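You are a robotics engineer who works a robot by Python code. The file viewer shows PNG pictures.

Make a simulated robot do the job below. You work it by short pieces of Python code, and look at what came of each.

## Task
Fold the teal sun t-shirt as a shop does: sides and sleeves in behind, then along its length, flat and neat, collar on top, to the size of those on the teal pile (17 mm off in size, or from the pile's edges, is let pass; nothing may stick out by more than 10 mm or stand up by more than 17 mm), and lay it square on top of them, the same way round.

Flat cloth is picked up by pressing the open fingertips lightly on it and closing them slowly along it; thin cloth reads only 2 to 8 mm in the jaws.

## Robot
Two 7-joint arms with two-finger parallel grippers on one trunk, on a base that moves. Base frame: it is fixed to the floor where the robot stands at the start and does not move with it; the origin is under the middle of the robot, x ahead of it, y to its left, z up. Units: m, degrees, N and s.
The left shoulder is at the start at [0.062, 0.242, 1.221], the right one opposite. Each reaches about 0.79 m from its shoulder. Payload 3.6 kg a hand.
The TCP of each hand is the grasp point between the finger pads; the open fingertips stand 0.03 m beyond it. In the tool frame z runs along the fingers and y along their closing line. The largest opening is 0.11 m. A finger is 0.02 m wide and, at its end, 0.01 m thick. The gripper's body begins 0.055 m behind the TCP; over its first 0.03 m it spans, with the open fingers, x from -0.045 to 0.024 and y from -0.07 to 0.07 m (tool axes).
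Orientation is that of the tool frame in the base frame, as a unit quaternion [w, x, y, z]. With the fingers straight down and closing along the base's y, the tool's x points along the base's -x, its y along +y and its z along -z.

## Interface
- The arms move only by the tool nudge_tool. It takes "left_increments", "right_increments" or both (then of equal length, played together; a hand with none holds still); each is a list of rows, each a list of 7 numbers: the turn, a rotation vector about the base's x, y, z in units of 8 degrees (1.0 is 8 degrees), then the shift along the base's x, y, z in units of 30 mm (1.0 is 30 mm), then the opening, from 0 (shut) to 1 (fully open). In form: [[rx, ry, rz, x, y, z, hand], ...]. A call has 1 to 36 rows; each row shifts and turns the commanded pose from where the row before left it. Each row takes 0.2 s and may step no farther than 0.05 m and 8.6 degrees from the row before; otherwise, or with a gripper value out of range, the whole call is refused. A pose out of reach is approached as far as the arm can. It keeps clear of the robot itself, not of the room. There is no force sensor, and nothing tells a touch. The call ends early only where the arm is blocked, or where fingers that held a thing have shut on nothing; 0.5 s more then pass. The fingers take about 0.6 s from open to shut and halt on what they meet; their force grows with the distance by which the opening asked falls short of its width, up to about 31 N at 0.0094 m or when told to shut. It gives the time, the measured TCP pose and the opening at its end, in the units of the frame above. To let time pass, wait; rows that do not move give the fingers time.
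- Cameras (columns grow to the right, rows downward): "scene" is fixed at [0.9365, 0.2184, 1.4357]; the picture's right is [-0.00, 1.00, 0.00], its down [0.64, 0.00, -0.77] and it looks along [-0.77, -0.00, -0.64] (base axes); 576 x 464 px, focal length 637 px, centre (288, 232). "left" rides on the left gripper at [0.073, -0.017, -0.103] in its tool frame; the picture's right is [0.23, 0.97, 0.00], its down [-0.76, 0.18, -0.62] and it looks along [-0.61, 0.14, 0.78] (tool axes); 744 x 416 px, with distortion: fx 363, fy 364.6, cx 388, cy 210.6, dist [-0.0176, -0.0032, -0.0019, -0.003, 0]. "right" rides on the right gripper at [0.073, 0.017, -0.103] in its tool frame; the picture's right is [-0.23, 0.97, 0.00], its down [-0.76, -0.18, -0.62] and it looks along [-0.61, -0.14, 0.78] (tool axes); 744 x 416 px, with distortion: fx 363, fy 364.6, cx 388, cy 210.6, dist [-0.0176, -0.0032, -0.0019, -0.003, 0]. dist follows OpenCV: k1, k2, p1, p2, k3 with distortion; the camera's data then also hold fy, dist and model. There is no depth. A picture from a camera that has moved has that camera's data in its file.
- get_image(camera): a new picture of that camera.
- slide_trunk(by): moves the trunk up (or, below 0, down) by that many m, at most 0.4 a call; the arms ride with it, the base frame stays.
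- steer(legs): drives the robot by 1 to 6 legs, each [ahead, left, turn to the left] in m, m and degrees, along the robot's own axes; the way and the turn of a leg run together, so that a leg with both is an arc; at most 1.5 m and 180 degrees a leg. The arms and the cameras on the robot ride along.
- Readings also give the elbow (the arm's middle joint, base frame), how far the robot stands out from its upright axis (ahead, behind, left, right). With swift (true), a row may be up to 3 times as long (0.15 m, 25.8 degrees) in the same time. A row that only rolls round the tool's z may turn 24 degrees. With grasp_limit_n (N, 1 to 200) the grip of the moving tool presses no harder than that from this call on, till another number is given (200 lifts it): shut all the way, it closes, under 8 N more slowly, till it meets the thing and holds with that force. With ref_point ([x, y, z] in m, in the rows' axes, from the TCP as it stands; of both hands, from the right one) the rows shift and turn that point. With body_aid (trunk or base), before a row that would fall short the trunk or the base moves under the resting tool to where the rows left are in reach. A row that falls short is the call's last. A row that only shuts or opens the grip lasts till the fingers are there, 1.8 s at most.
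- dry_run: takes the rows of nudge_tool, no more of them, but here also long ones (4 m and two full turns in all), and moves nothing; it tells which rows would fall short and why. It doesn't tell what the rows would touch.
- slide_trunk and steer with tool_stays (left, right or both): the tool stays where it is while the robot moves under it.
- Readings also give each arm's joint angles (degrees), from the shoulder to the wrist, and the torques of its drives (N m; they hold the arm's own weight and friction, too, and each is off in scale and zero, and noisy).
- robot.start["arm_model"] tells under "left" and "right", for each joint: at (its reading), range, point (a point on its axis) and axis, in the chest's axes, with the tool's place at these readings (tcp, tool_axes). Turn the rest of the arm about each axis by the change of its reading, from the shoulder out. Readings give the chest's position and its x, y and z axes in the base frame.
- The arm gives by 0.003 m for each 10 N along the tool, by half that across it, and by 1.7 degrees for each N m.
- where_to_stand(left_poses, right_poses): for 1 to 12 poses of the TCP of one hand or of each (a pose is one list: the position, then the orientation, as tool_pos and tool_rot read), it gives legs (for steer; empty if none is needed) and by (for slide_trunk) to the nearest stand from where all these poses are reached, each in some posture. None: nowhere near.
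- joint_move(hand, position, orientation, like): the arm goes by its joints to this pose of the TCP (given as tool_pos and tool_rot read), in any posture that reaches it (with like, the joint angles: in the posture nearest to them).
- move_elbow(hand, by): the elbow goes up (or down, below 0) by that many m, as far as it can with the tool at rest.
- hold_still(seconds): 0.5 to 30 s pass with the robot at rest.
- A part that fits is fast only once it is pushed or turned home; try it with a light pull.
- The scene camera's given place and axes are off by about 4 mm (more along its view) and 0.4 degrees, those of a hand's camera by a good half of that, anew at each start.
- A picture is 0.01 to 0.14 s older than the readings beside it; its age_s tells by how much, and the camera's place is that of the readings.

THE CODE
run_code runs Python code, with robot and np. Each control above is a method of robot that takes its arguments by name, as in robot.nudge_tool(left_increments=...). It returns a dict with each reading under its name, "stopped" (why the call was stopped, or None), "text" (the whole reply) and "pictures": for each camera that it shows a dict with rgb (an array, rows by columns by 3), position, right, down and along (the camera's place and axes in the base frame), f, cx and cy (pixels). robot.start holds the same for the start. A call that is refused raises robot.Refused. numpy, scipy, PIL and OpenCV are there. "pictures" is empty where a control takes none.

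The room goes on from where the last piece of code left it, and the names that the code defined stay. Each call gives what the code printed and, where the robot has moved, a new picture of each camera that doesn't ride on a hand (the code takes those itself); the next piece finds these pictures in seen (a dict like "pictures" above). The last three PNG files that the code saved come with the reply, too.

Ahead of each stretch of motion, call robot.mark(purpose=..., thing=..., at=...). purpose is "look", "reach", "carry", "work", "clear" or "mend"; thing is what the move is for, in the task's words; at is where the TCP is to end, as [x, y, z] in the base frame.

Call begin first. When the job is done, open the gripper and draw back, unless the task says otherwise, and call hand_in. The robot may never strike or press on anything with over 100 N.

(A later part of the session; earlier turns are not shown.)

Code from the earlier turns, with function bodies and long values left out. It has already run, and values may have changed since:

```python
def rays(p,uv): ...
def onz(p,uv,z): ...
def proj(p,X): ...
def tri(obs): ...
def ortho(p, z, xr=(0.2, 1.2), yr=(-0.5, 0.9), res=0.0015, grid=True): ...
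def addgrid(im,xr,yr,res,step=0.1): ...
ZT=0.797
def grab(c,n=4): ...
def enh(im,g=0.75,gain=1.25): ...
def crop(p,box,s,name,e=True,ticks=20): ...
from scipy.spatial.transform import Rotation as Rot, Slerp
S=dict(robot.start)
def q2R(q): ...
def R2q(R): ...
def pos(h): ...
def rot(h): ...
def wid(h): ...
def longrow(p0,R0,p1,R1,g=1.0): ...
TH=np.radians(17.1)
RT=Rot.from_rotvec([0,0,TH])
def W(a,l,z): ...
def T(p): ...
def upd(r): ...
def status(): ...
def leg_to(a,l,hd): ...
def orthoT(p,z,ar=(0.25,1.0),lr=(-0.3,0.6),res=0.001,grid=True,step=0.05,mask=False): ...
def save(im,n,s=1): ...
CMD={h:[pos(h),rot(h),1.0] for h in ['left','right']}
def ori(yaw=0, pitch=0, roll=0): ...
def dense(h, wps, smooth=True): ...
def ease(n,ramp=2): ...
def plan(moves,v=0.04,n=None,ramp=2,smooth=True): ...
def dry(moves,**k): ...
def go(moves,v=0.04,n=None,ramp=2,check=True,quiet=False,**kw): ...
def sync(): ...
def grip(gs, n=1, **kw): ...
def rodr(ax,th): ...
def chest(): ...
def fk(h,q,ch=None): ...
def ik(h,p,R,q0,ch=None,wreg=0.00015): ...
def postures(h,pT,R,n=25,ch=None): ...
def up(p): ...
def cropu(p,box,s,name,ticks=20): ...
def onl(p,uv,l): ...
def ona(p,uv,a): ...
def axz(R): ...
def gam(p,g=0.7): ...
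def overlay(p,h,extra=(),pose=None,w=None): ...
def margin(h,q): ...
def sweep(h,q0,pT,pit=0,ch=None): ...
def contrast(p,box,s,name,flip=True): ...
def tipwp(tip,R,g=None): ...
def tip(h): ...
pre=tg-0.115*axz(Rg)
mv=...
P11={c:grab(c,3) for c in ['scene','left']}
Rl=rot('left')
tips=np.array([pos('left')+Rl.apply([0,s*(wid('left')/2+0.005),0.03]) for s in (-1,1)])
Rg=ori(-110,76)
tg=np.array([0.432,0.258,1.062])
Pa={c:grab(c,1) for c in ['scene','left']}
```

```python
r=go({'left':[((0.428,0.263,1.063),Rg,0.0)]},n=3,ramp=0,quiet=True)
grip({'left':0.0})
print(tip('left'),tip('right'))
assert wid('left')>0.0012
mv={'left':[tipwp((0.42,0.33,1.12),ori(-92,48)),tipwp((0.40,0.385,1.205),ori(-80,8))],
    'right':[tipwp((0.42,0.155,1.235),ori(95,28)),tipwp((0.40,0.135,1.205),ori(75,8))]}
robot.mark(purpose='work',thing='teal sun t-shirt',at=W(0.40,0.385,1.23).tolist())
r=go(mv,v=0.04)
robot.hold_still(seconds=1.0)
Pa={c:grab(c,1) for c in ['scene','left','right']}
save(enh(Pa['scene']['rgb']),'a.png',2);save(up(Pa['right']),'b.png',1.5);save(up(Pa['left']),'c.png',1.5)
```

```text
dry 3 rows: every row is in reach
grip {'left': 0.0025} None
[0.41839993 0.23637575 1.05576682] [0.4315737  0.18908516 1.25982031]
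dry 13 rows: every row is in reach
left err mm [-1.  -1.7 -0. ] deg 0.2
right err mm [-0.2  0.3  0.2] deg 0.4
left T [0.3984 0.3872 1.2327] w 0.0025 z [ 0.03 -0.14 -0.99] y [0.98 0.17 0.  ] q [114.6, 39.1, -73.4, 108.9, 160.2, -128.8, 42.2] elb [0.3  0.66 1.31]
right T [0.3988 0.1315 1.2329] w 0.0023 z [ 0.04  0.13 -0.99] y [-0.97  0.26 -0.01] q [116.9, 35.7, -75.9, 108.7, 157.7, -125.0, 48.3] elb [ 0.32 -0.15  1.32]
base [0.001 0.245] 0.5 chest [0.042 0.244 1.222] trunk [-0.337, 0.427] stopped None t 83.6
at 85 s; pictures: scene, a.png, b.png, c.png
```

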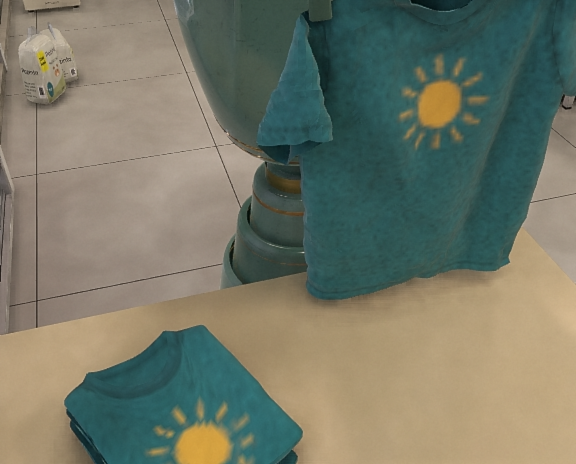

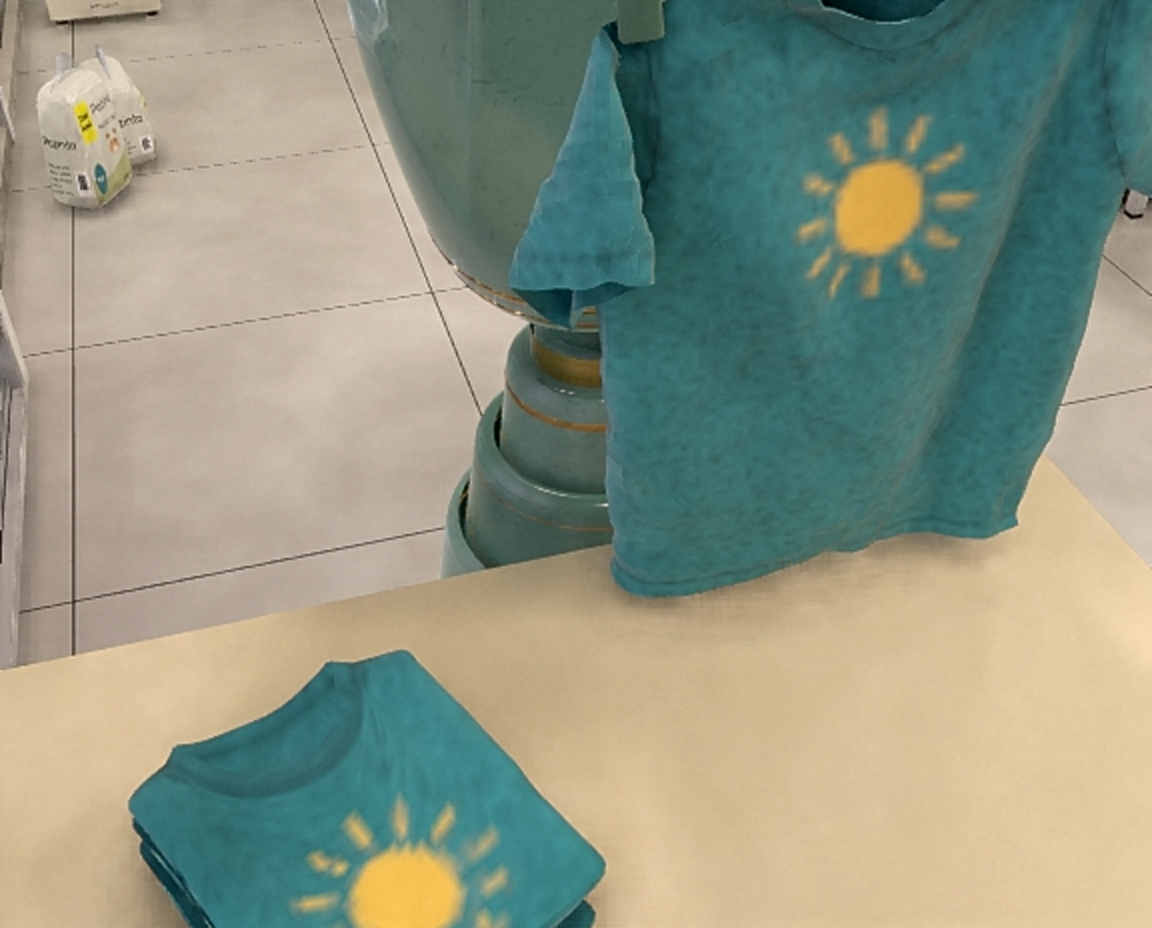

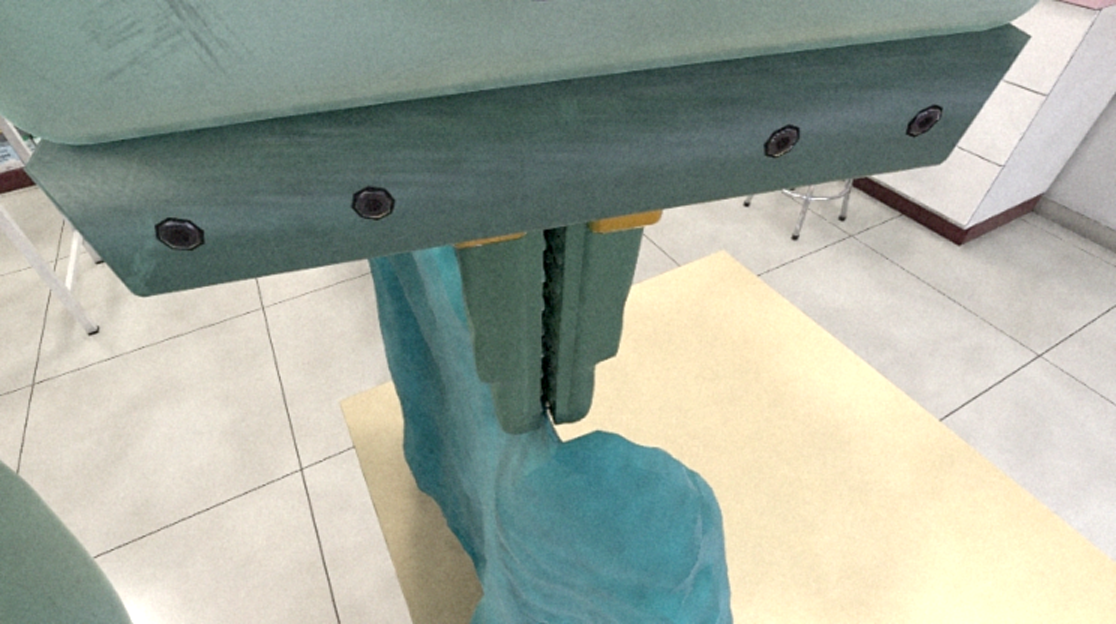

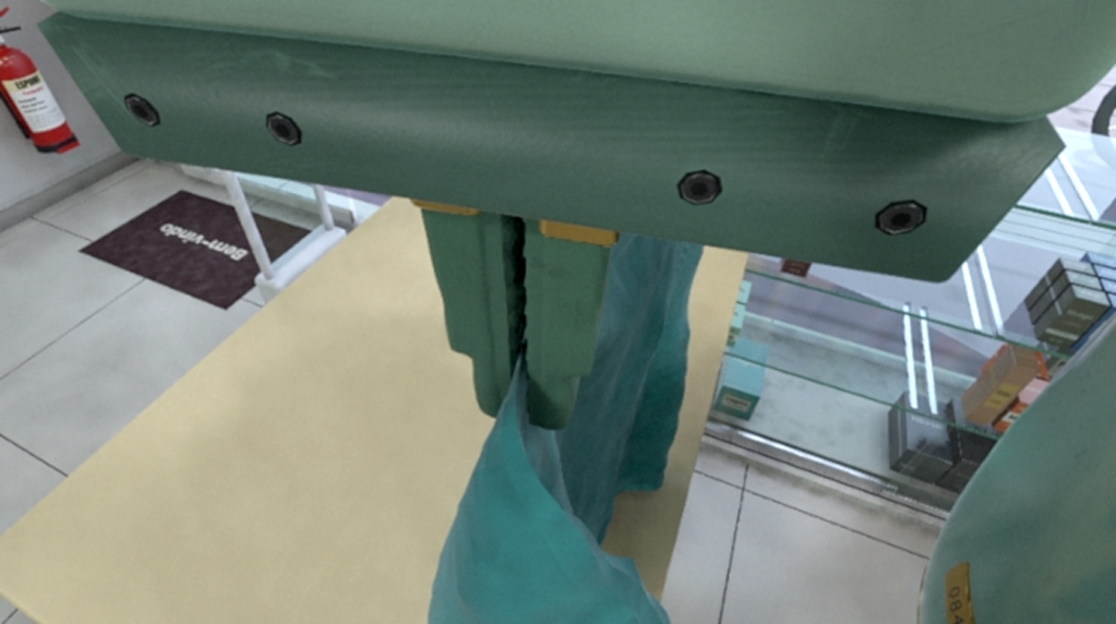

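```python
Ph=grab('scene',1)
print('hem',ona(Ph,[(306,290),(325,299),(420,276),(508,262)],0.40).round(3))
print('side',ona(Ph,[(302,165),(305,250),(560,95),(530,215),(440,10),(440,103)],0.40).round(3))
print(S['stands out'])
def both(a,z,c=0.27,d=0.25,yaw=(-82,78),pit=8,tilt=0):
    Rt=RT*Rot.from_euler('y',-tilt,degrees=True)*RT.inv()
    return tipwp((a,c+d/2,z),Rt*ori(yaw[0],pit)),tipwp((a,c-d/2,z),Rt*ori(yaw[1],pit))
def two(lst): return {'left':[x[0] for x in lst],'right':[x[1] for x in lst]}
for a0,tl in [(0.295,0),(0.30,-15),(0.31,-15),(0.30,-25)]:
    print(a0,tl,end=' ');dry(two([both(a0+0.02,1.19,tilt=tl*0.7),both(a0,1.10,tilt=tl),both(0.47,1.05)]))
```

```text
hem [[0.4   0.128 0.841]
 [0.4   0.155 0.816]
 [0.4   0.295 0.82 ]
 [0.4   0.437 0.808]]
side [[0.4   0.119 1.039]
 [0.4   0.125 0.912]
 [0.4   0.439 1.076]
 [0.4   0.45  0.892]
 [0.4   0.262 1.197]
 [0.4   0.28  1.091]]
[0.46, 0.31, 0.49, 0.47]
0.295 0 dry 12 rows: every row is in reach
0.3 -15 dry 11 rows: left hand would fall short: row 3 (row 3: joint 5 at its end (1 is at the shoulder); short by 0.03 m and 6.0 degrees; another posture of the arm reaches the last pose; with body_aid the robot looks for a place from which the rows are in reach)
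right hand would fall short: row 3 (row 3: joint 5 at its end (1 is at the shoulder); short by 0.011 m and 2.0 degrees; another posture of the arm reaches the last pose; with body_aid the robot looks for a place from which the rows are in reach)
0.31 -15 dry 11 rows: left hand would fall short: row 3 (row 3: joint 5 at its end (1 is at the shoulder); short by 0.026 m and 6.0 degrees; another posture of the arm reaches the last pose; with body_aid the robot looks for a place from which the rows are in reach)
right hand would fall short: row 3 (row 3: joint 5 at its end (1 is at the shoulder); short by 0.008 m and 2.0 degrees; another posture of the arm reaches the last pose; with body_aid the robot looks for a place from which the rows are in reach)
0.3 -25 dry 12 rows: left hand would fall short: row 2, 3, 4 (row 2: joint 5 at its end (1 is at the shoulder); short by 0.006 m and 1.0 degrees; another posture of the arm reaches the last pose; with body_aid the robot looks for a place from which the rows are in reach)
right hand would fall short: row 3, 4 (row 3: joint 5 at its end (1 is at the shoulder); short by 0.018 m and 5.0 degrees; another posture of the arm reaches the last pose; with body_aid the robot looks for a place from which the rows are in reach)
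at 88 s; pictures: scene
```

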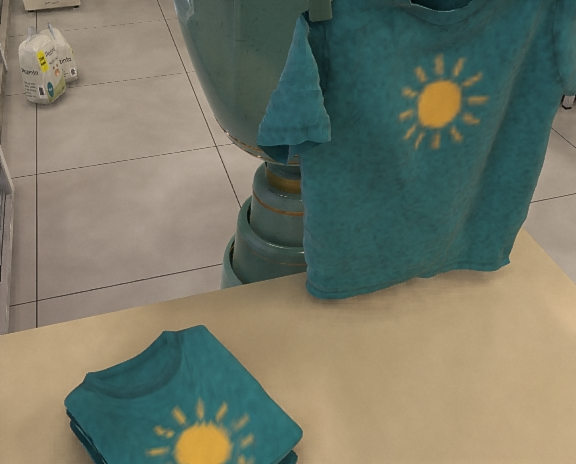

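```python
C=0.278
robot.mark(purpose='carry',thing='teal sun t-shirt',at=W(0.71,C+0.125,0.84).tolist())
r=go(two([both(0.305,1.207,c=C-0.01),both(0.29,1.165,c=C),both(0.30,1.115,c=C),both(0.38,1.10,c=C),both(0.48,1.06,c=C)]),v=0.028)
Pa={c:grab(c,1) for c in ['scene','left','right']}
save(enh(Pa['scene']['rgb']),'a.png',2);save(up(Pa['right']),'b.png',1.3);save(up(Pa['left']),'c.png',1.3)
```

```text
dry 16 rows: every row is in reach
left err mm [-0.8 -1.7 -0.2] deg 0.3
right err mm [-0.4  0.   0.1] deg 0.3
left T [0.4787 0.4052 1.0875] w 0.0025 z [ 0.02 -0.14 -0.99] y [ 0.99  0.14 -0.  ] q [104.2, 40.6, -90.2, 102.0, 131.9, -103.5, 11.4] elb [0.31 0.67 1.25]
right T [0.4788 0.1492 1.0878] w 0.0023 z [ 0.03  0.13 -0.99] y [-0.98  0.21 -0.  ] q [91.9, 30.2, -73.8, 100.0, 129.7, -119.2, 32.2] elb [ 0.35 -0.13  1.21]
base [0.001 0.245] 0.5 chest [0.041 0.244 1.224] trunk [-0.337, 0.427] stopped None t 91.2
at 92 s; pictures: scene, a.png, b.png, c.png
```

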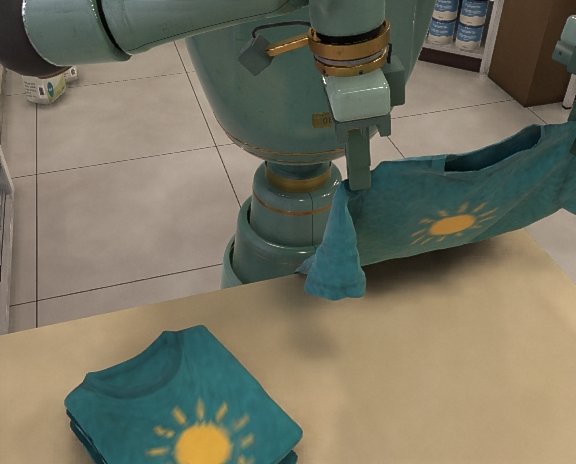

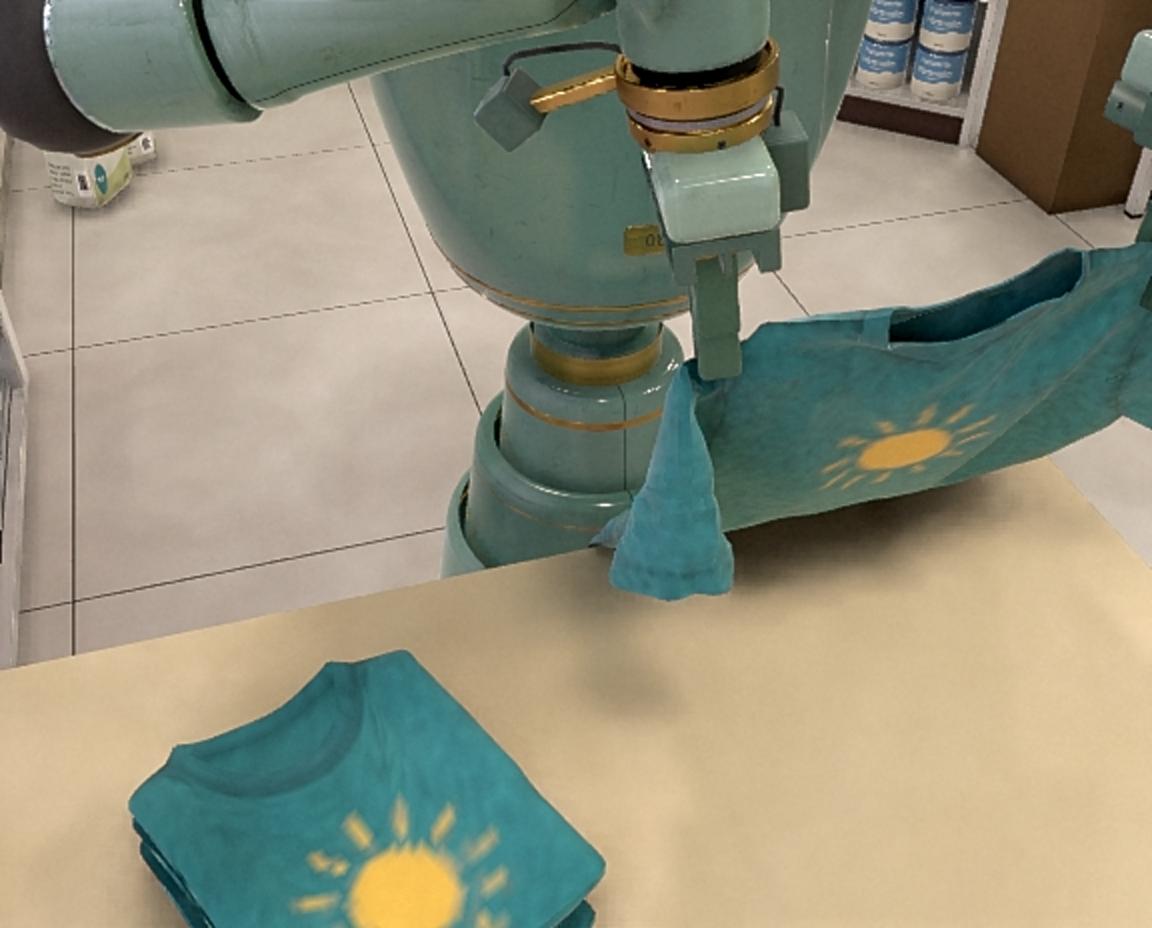

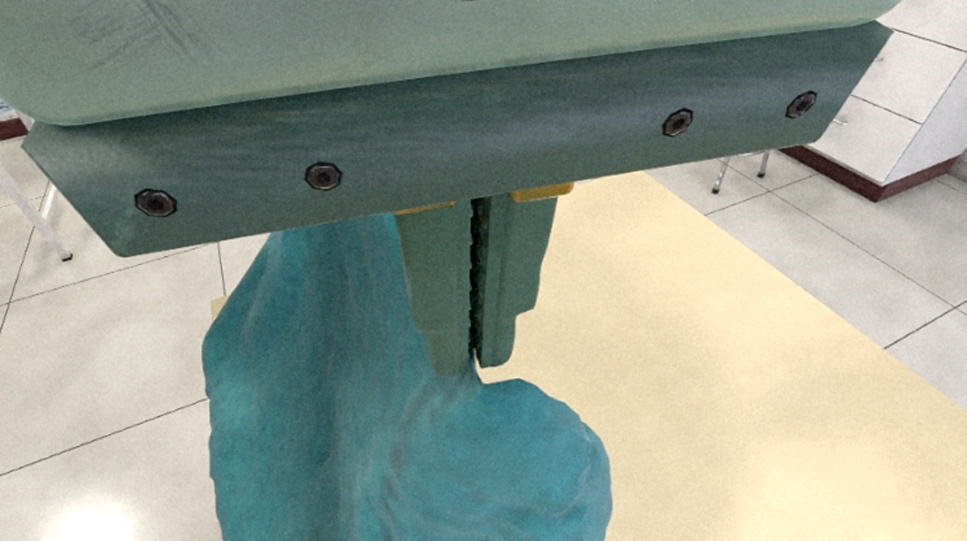

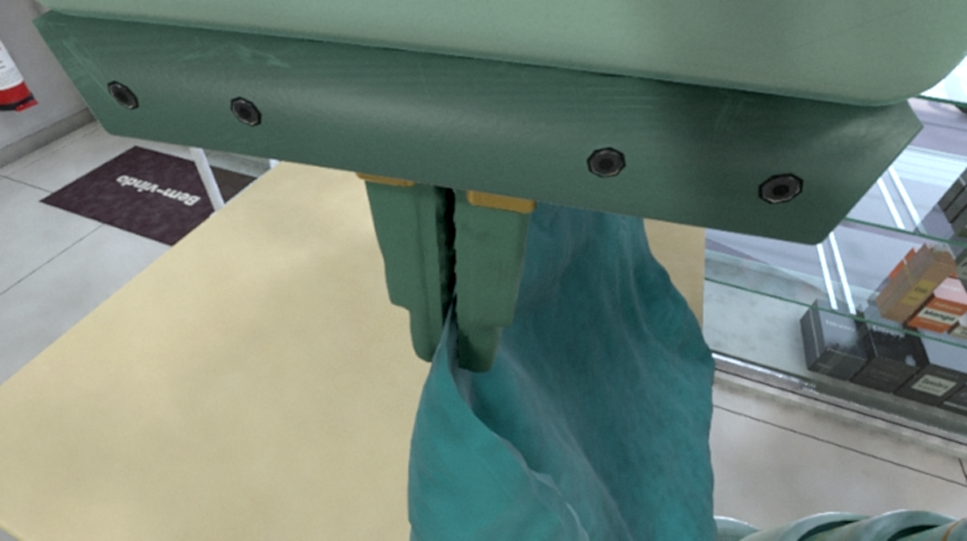

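```python
r=upd(robot.slide_trunk(by=-0.11));sync();status();print(S['stands out'],S['chest axes'])
Pa={c:grab(c,1) for c in ['scene','left','right']}
save(enh(Pa['scene']['rgb']),'a.png',2);save(up(Pa['right']),'b.png',1.3);save(up(Pa['left']),'c.png',1.3)
for tl in [0,10,15,20,25]:
    print(tl,end=' ');dry(two([both(0.58,0.90,c=C,tilt=tl/2,pit=0),both(0.71,0.815,c=C,tilt=tl,pit=0)]))
```

```text
left T [0.4783 0.4052 0.979 ] w 0.0025 z [ 0.02 -0.14 -0.99] y [0.99 0.14 0.  ] q [110.0, 44.0, -88.2, 111.3, 132.4, -104.7, 17.9] elb [0.34 0.68 1.14]
right T [0.4786 0.1495 0.9787] w 0.0023 z [ 0.03  0.13 -0.99] y [-0.98  0.21  0.  ] q [109.9, 34.5, -88.0, 108.9, 130.5, -103.9, 29.9] elb [ 0.37 -0.15  1.14]
base [0.001 0.245] 0.5 chest [0.078 0.245 1.114] trunk [-0.227, 0.537] stopped None t 94.2
[0.54, 0.31, 0.5, 0.46] [[0.9293, 0.2959, -0.2209], [-0.3033, 0.9529, 0.0], [0.2105, 0.067, 0.9753]]
0 dry 9 rows: left hand would fall short: row 8, 9 (row 8: the arm is stretched; short by 0.013 m and 0.0 degrees; the last pose is in reach with the trunk moved by -0.15 m; with body_aid the robot looks for a place from which the rows are in reach)
right hand would fall short: row 8, 9 (row 8: the arm is stretched; short by 0.021 m and 0.0 degrees; the last pose is in reach with the trunk moved by -0.2 m; with body_aid the robot looks for a place from which the rows are in reach)
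10 dry 9 rows: every row is in reach
15 dry 9 rows: every row is in reach
20 dry 9 rows: every row is in reach
25 dry 9 rows: every row is in reach
at 96 s; pictures: scene, a.png, b.png, c.png
```

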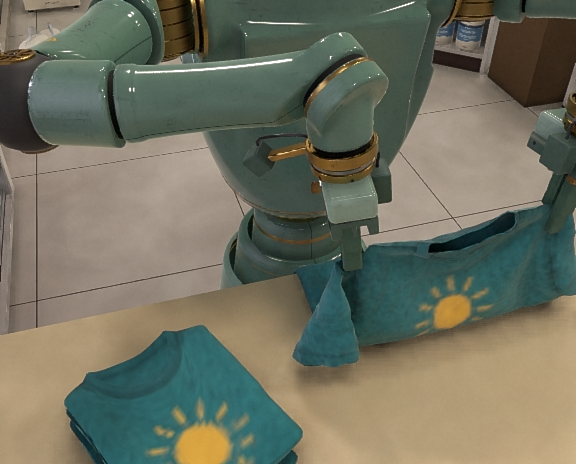

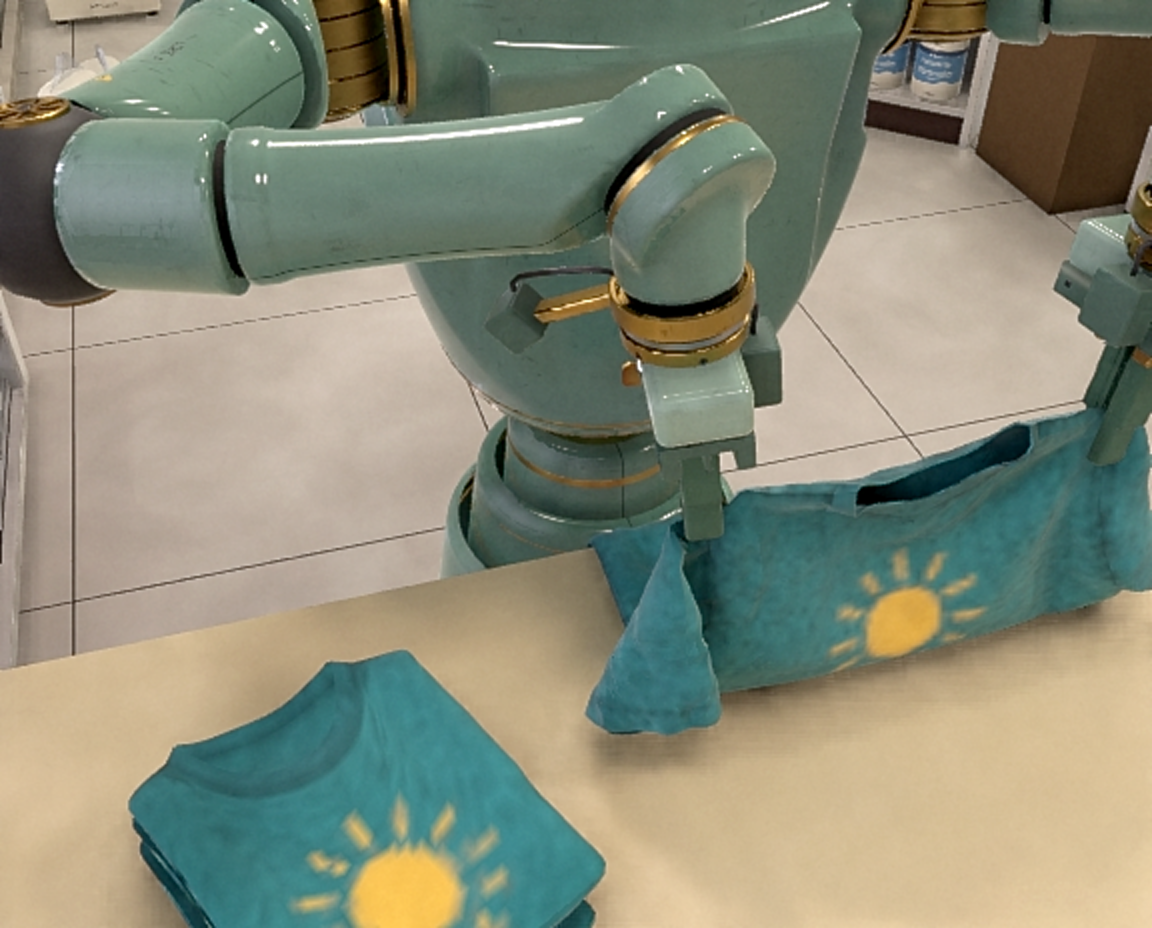

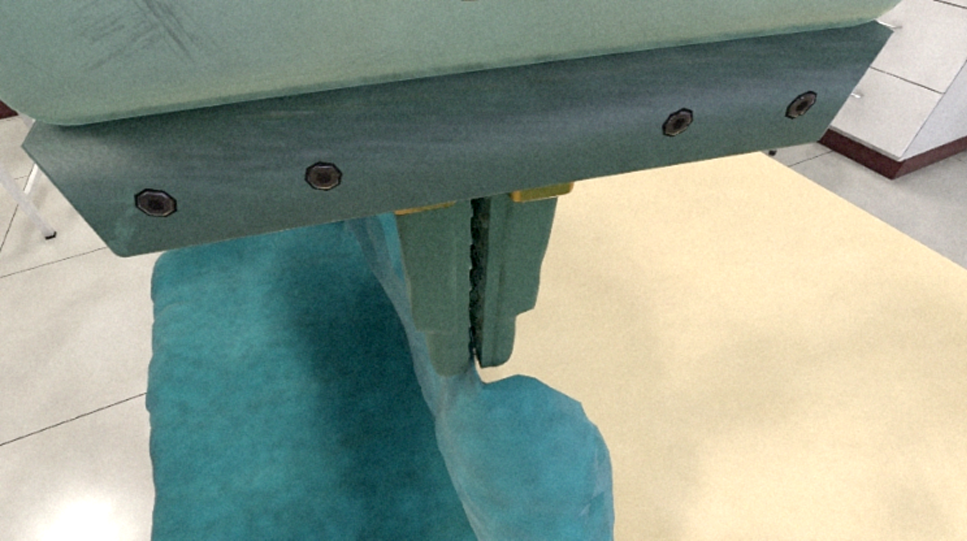

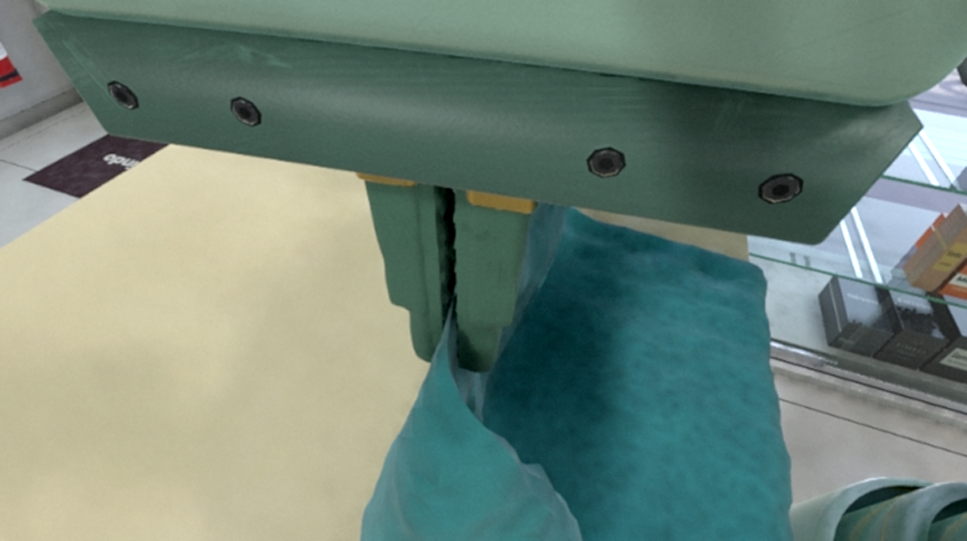

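```python
r=go(two([both(0.60,0.935,c=C,tilt=3,pit=0,yaw=(-84,80)),both(0.675,0.865,c=C,tilt=9,pit=-5,yaw=(-86,84))]),v=0.03)
Pa={c:grab(c,1) for c in ['scene','left','right']}
save(orthoT(Pa['scene'],ZT,(0.25,0.75),(-0.05,0.6),0.0007),'a.png');save(up(Pa['right']),'b.png',1.3);save(up(Pa['left']),'c.png',1.3)
```

```text
dry 10 rows: every row is in reach
left err mm [ 0.3 -0.  -2. ] deg 0.2
right err mm [ 0.5 -0.4 -1.1] deg 0.4
left T [0.6712 0.4006 0.8906] w 0.0025 z [ 0.15  0.09 -0.99] y [0.99 0.07 0.15] q [98.8, 15.7, -88.4, 56.0, 109.2, -102.6, -13.4] elb [0.4  0.55 1.09]
right T [0.6714 0.155  0.8915] w 0.0023 z [ 0.15 -0.09 -0.98] y [-0.98  0.1  -0.16] q [98.9, 7.3, -88.3, 50.3, 108.8, -103.5, -7.2] elb [ 0.41 -0.    1.09]
base [0.001 0.245] 0.5 chest [0.079 0.245 1.113] trunk [-0.227, 0.537] stopped None t 99.6
at 100 s; pictures: scene, a.png, b.png, c.png
```

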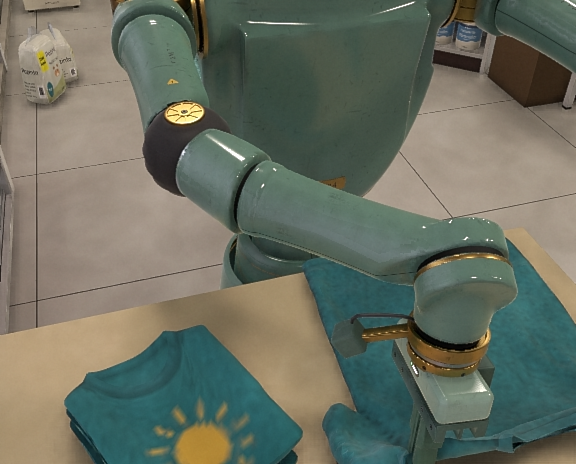

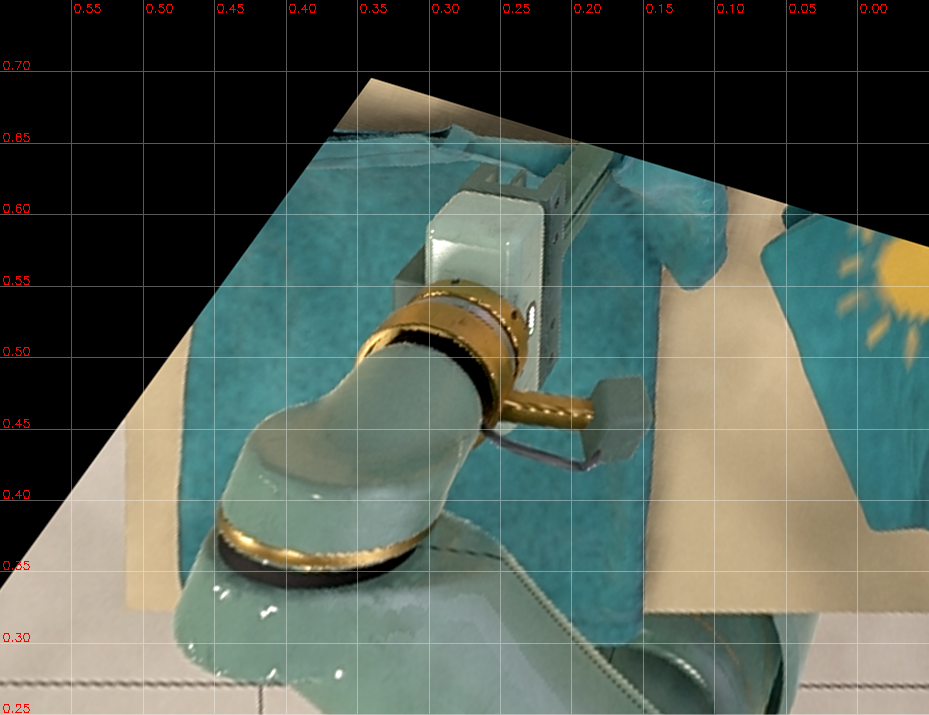

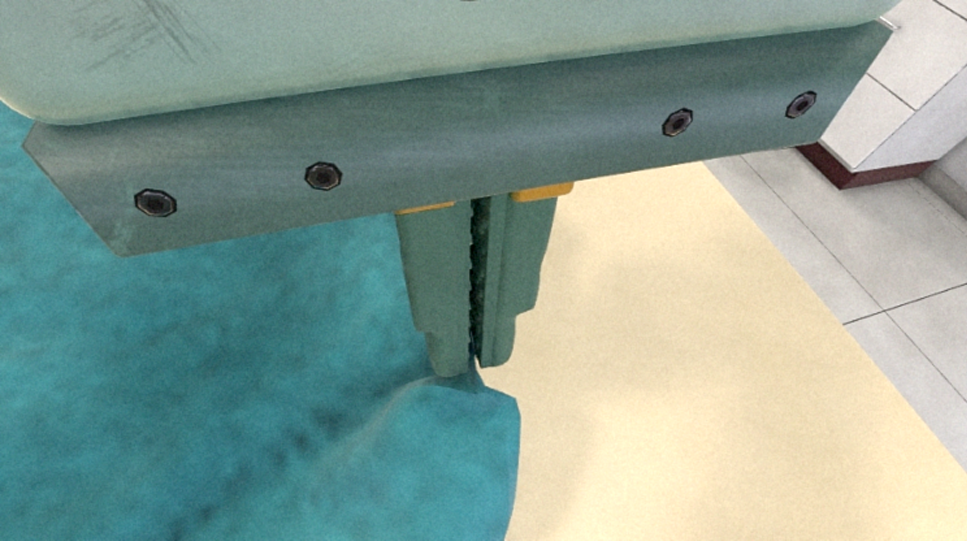

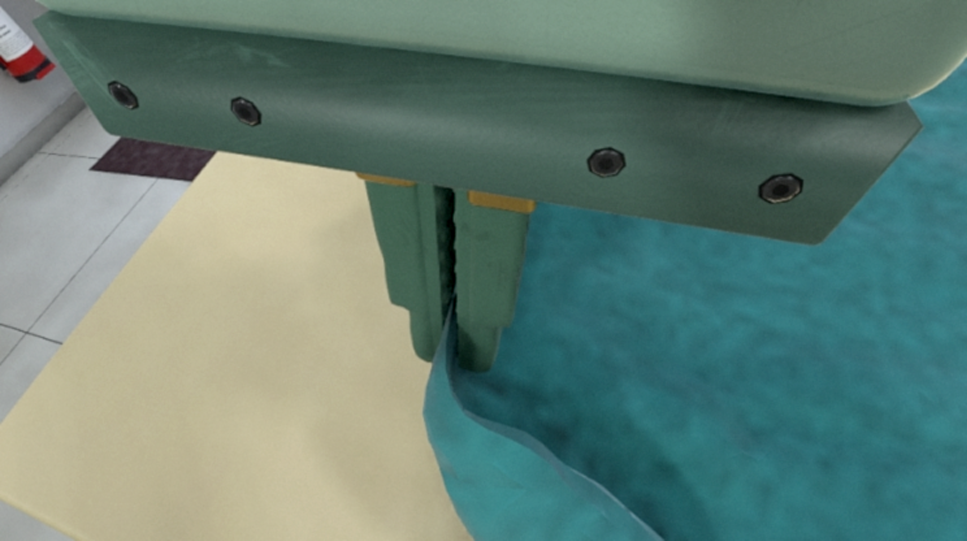

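```python
r=go(two([both(0.705,0.832,c=C-0.002,tilt=12,pit=-5,yaw=(-88,86),d=0.252),both(0.718,0.813,c=C-0.003,tilt=13,pit=-5,yaw=(-88,86),d=0.254)]),v=0.02,ramp=1)
robot.mark(purpose='clear',thing='teal sun t-shirt',at=W(0.56,0.44,1.07).tolist())
grip({'left':0.25,'right':0.25})
Lw=[(T(pos('left'))+[0.005,0,0.05],None,0.35),((0.64,0.43,1.0),ori(-50,0),0.7),((0.52,0.44,1.09),ori(-10,-8),1.0)]
Rw=[(T(pos('right'))+[0.005,0,0.05],None,0.35),((0.64,0.12,1.0),ori(50,0),0.7),((0.52,0.10,1.09),ori(10,-8),1.0)]
r=go({'left':Lw,'right':Rw},v=0.047)
P12={c:grab(c,3) for c in ['scene','left','right']}
save(up(P12['left']),'a.png',1.6);save(up(P12['right']),'b.png',1.6)
save(np.hstack([orthoT(P12[c],ZT+0.003,(0.25,0.85),(-0.05,0.62),0.001) for c in ['left','right']]),'c.png')
```

```text
dry 5 rows: every row is in reach
left err mm [ 0.2  0.4 -1.1] deg 0.2
right err mm [-0.  -0.4 -1.5] deg 0.3
left T [0.712  0.3999 0.8391] w 0.0025 z [ 0.22  0.09 -0.97] y [0.97 0.03 0.22] q [93.4, 6.3, -87.1, 35.4, 98.4, -89.3, -30.4] elb [0.41 0.49 1.06]
right T [0.7119 0.15   0.8387] w 0.0023 z [ 0.22 -0.09 -0.97] y [-0.97  0.07 -0.23] q [93.6, -3.1, -87.2, 25.7, 98.0, -88.9, -27.6] elb [0.41 0.05 1.06]
base [0.001 0.245] 0.5 chest [0.079 0.245 1.113] trunk [-0.227, 0.537] stopped None t 101.6
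grip {'left': 0.0276, 'right': 0.0274} None
dry 14 rows: every row is in reach
left err mm [ 0.2  0.6 -1.2] deg 0.3
right err mm [ 0.3 -0.1 -1.3] deg 0.4
left T [0.5202 0.4406 1.0888] w 0.1086 z [-0.13  0.02 -0.99] y [0.17 0.99 0.  ] q [131.3, 33.2, -102.5, 84.8, 163.6, -127.4, 86.0] elb [0.34 0.64 1.24]
right T [0.5203 0.0999 1.0887] w 0.1083 z [-0.13 -0.03 -0.99] y [-0.17  0.98 -0.01] q [127.4, 28.1, -96.3, 83.5, 163.7, -130.1, 94.3] elb [ 0.37 -0.12  1.23]
base [0.001 0.245] 0.5 chest [0.079 0.245 1.114] trunk [-0.227, 0.537] stopped None t 105.7
at 106 s; pictures: scene, a.png, b.png, c.png
```

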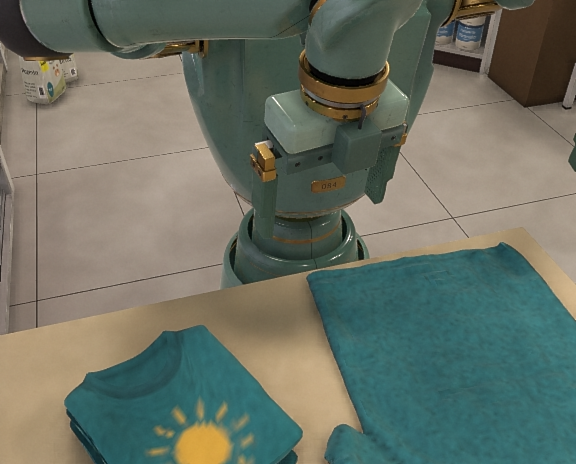

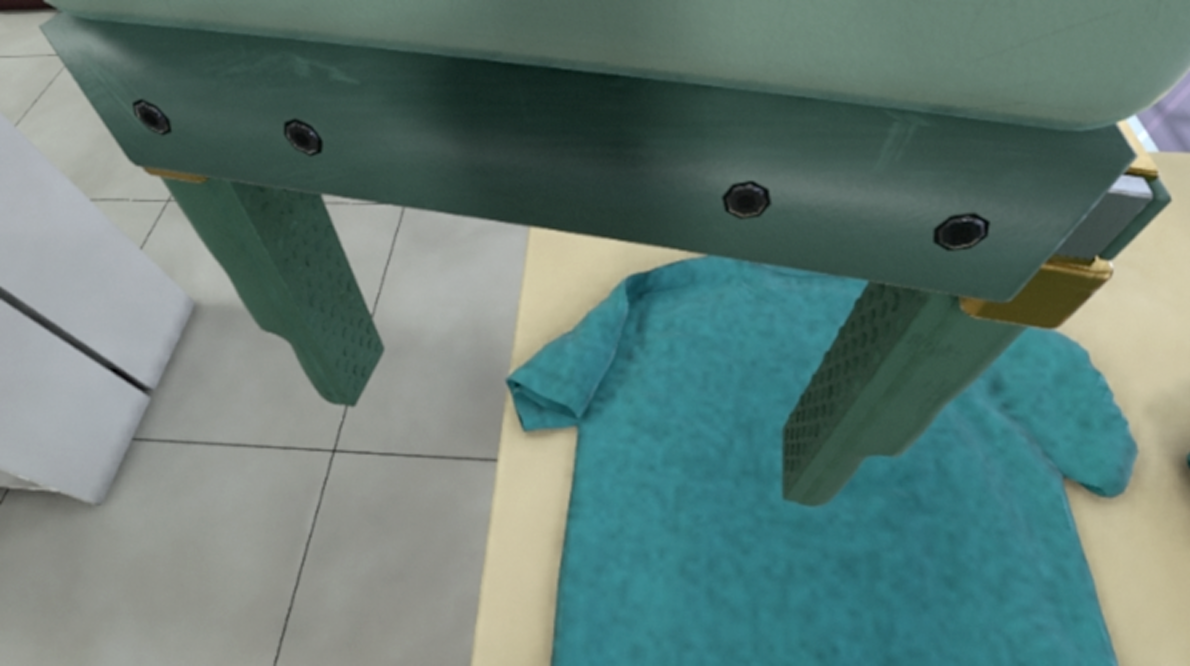

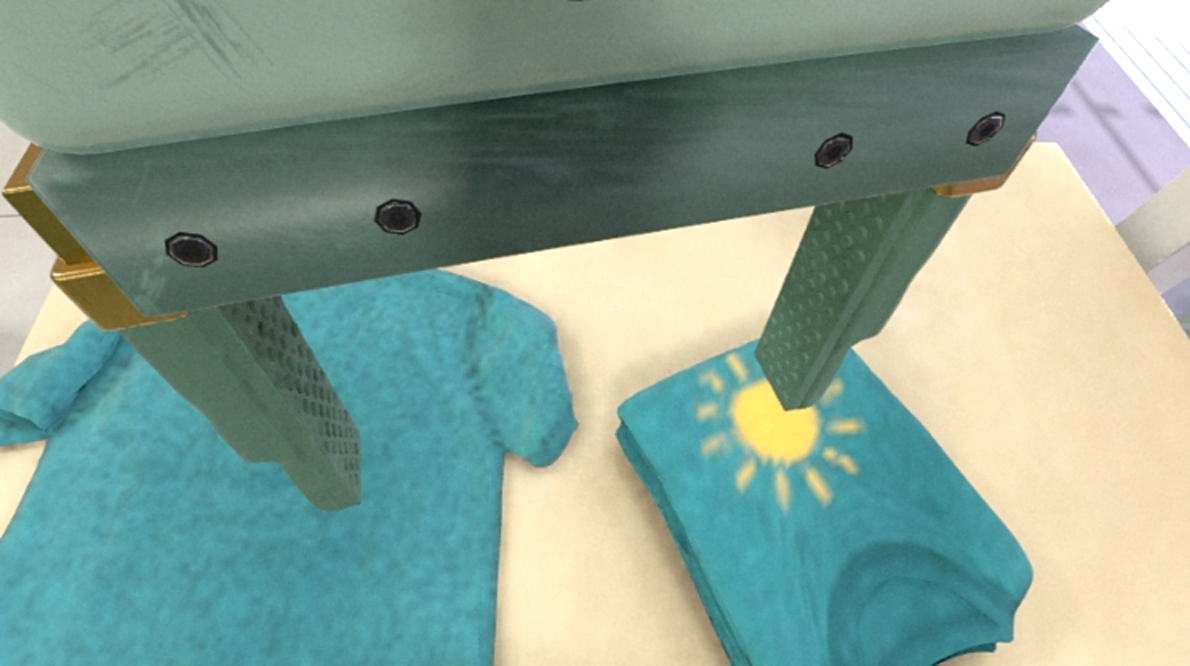

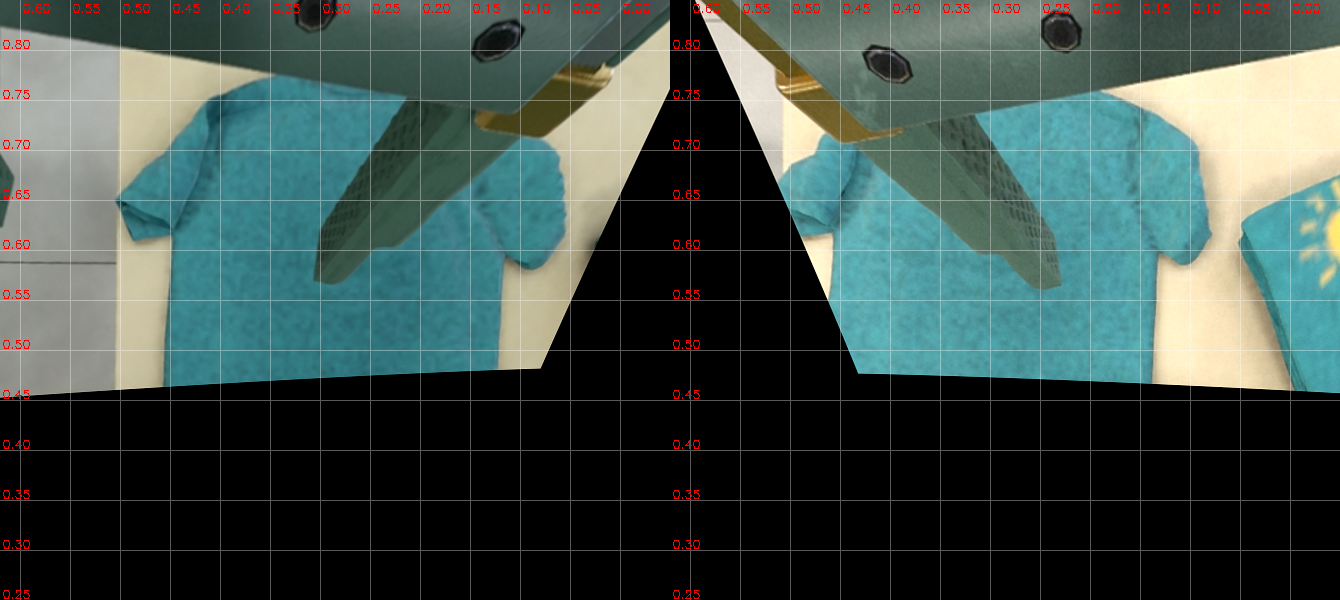

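```python
save(orthoT(P12['scene'],ZT+0.003,(0.28,0.72),(-0.25,0.56),0.0006),'a.png')
cropu(P12['left'],(350,120,450,270),7,'b.png')
cropu(P12['right'],(360,100,480,260),7,'c.png')
```

```text
at 106 s; pictures: a.png, b.png, c.png
```

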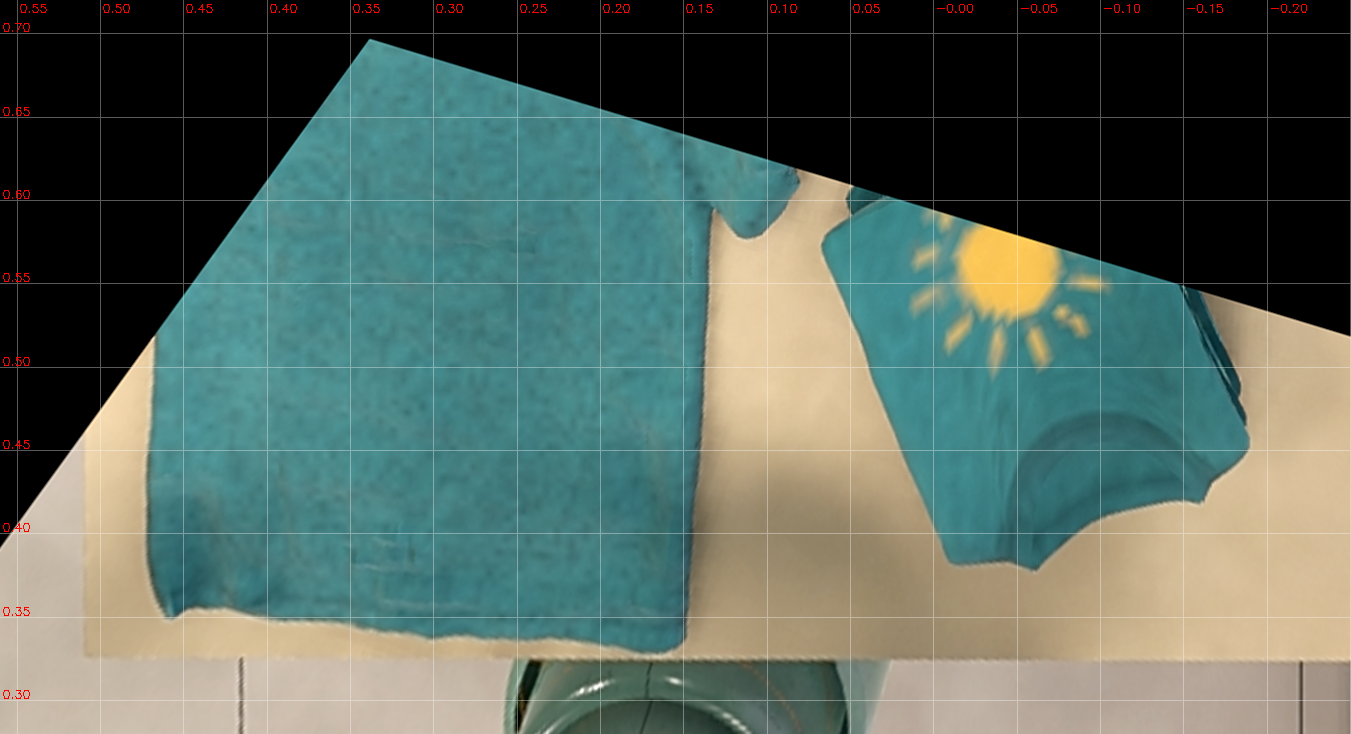

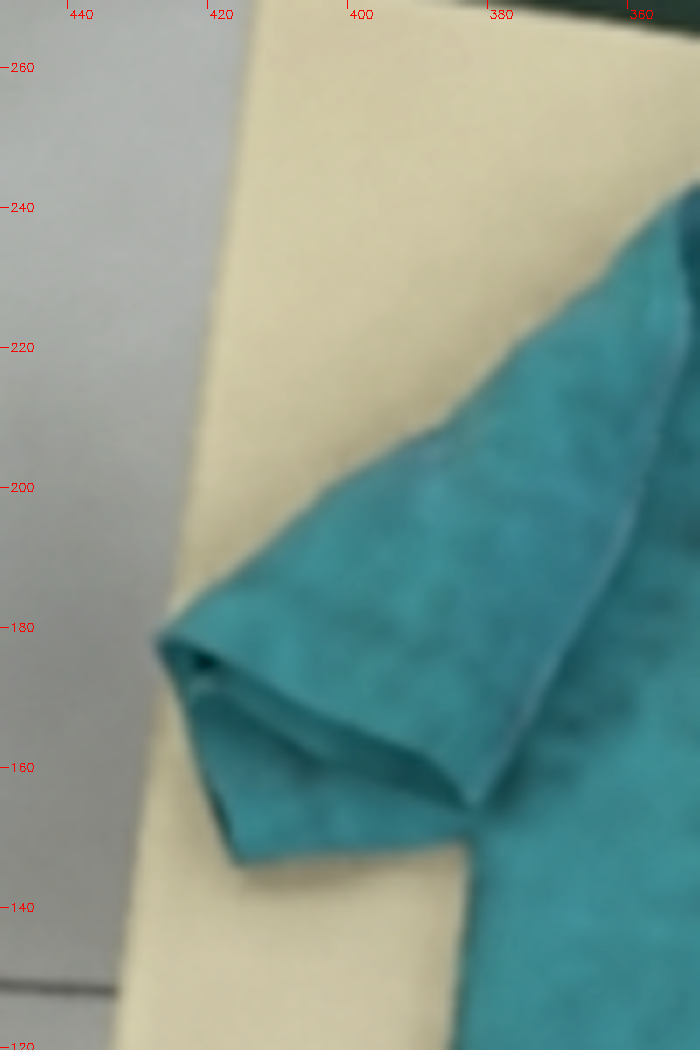

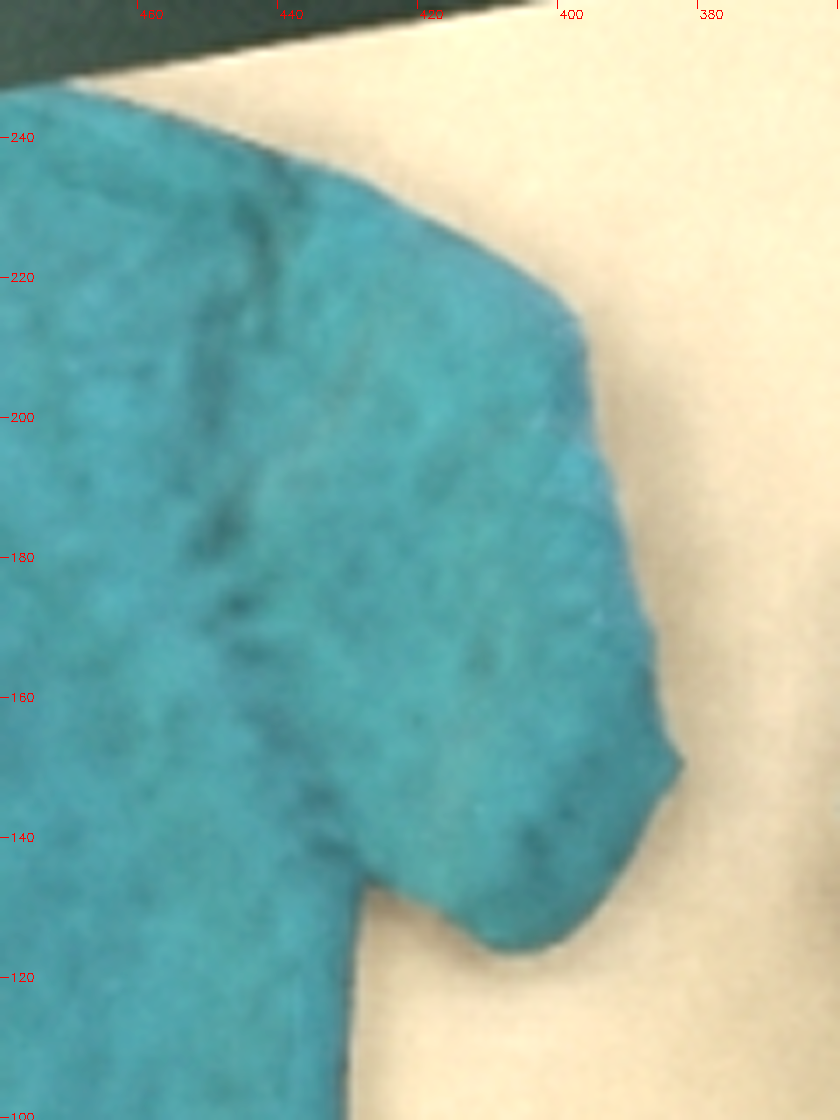

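```python
cropu(P12['right'],(660,110,744,230),8,'a.png')
def chest_at(a,l,hd):
    b=S['robot x, y, heading'];cp,cR=chest()
    Rz=Rot.from_euler('z',hd+np.degrees(TH)-b[2],degrees=True).as_matrix()
    return W(a,l,0)+Rz@(cp-np.array([b[0],b[1],0])),Rz@cR
def lean(yaw,la=0,ll=0):
    # fingers lean toward +a by la and toward +l by ll (degrees)
    d=np.array([np.tan(np.radians(la)),np.tan(np.radians(ll)),-1.]);d/=np.linalg.norm(d)
    ax=np.cross([0,0,-1.],d);n=np.linalg.norm(ax)
    Rl=Rot.from_rotvec(ax/n*np.arcsin(n)) if n>1e-9 else Rot.identity()
    return RT*Rl*RT.inv()*ori(yaw)
def segd(a0,a1,b0,b1):
    t=np.linspace(0,1,12)[:,None];A=a0+(a1-a0)*t;B=b0+(b1-b0)*t
    return np.linalg.norm(A[:,None]-B[None],axis=2).min()
def evalstand(st,LW,RW,verbose=False):
    ch=chest_at(*st);q={'left':[95,30,-88,80,115,-103,50],'right':[95,25,-88,80,115,-103,80]};worst=0;dm=9;mg=99
    for wl,wr in zip(LW,RW):
        G={}
        for h,w in(('left',wl),('right',wr)):
            qq,e,ea=ik(h,W(*w[0]),w[1],q[h],ch);q[h]=qq;p,R,pts=fk(h,qq,ch);G[h]=[pts[1],pts[3],pts[5],p];worst=max(worst,e+ea/500);mg=min(mg,margin(h,qq))
            if verbose:print(h,qq.round(0),round(e,3),T(pts[[3,5]]).round(2).tolist())
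        dm=min(dm,min(segd(G['left'][i],G['left'][i+1],G['right'][j],G['right'][j+1]) for i in range(3) for j in range(3)))
    return round(worst,3),round(dm,3),round(mg)
z0=ZT
LW=[tipwp((0.63,0.445,z0+0.008),lean(-17)),tipwp((0.68,0.43,z0+0.12),lean(10,5,0)),tipwp((0.685,0.33,z0+0.12),lean(35,8,10)),tipwp((0.685,0.248,z0+0.015),lean(50,10,15))]
RW=[tipwp((0.395,0.45,z0),lean(0)),tipwp((0.395,0.425,z0+0.03),lean(0,0,10)),tipwp((0.393,0.385,z0+0.042),lean(0,0,28)),tipwp((0.39,0.355,z0+0.012),lean(0,0,45))]
for st in [(0,0.245,0),(0,0.3,-15),(0,0.32,-25),(0.02,0.35,-25),(0.02,0.38,-35),(0.02,0.3,-25)]:
    print(st,evalstand(st,LW,RW))
```

```text
(0, 0.245, 0) (np.float64(0.026), np.float64(0.138), 1)
(0, 0.3, -15) (np.float64(0.051), np.float64(0.196), 1)
(0, 0.32, -25) (np.float64(0.088), np.float64(0.23), 1)
(0.02, 0.35, -25) (np.float64(0.057), np.float64(0.223), 1)
(0.02, 0.38, -35) (np.float64(0.082), np.float64(0.221), 1)
(0.02, 0.3, -25) (np.float64(0.1), np.float64(0.225), 1)
at 106 s; pictures: a.png
```

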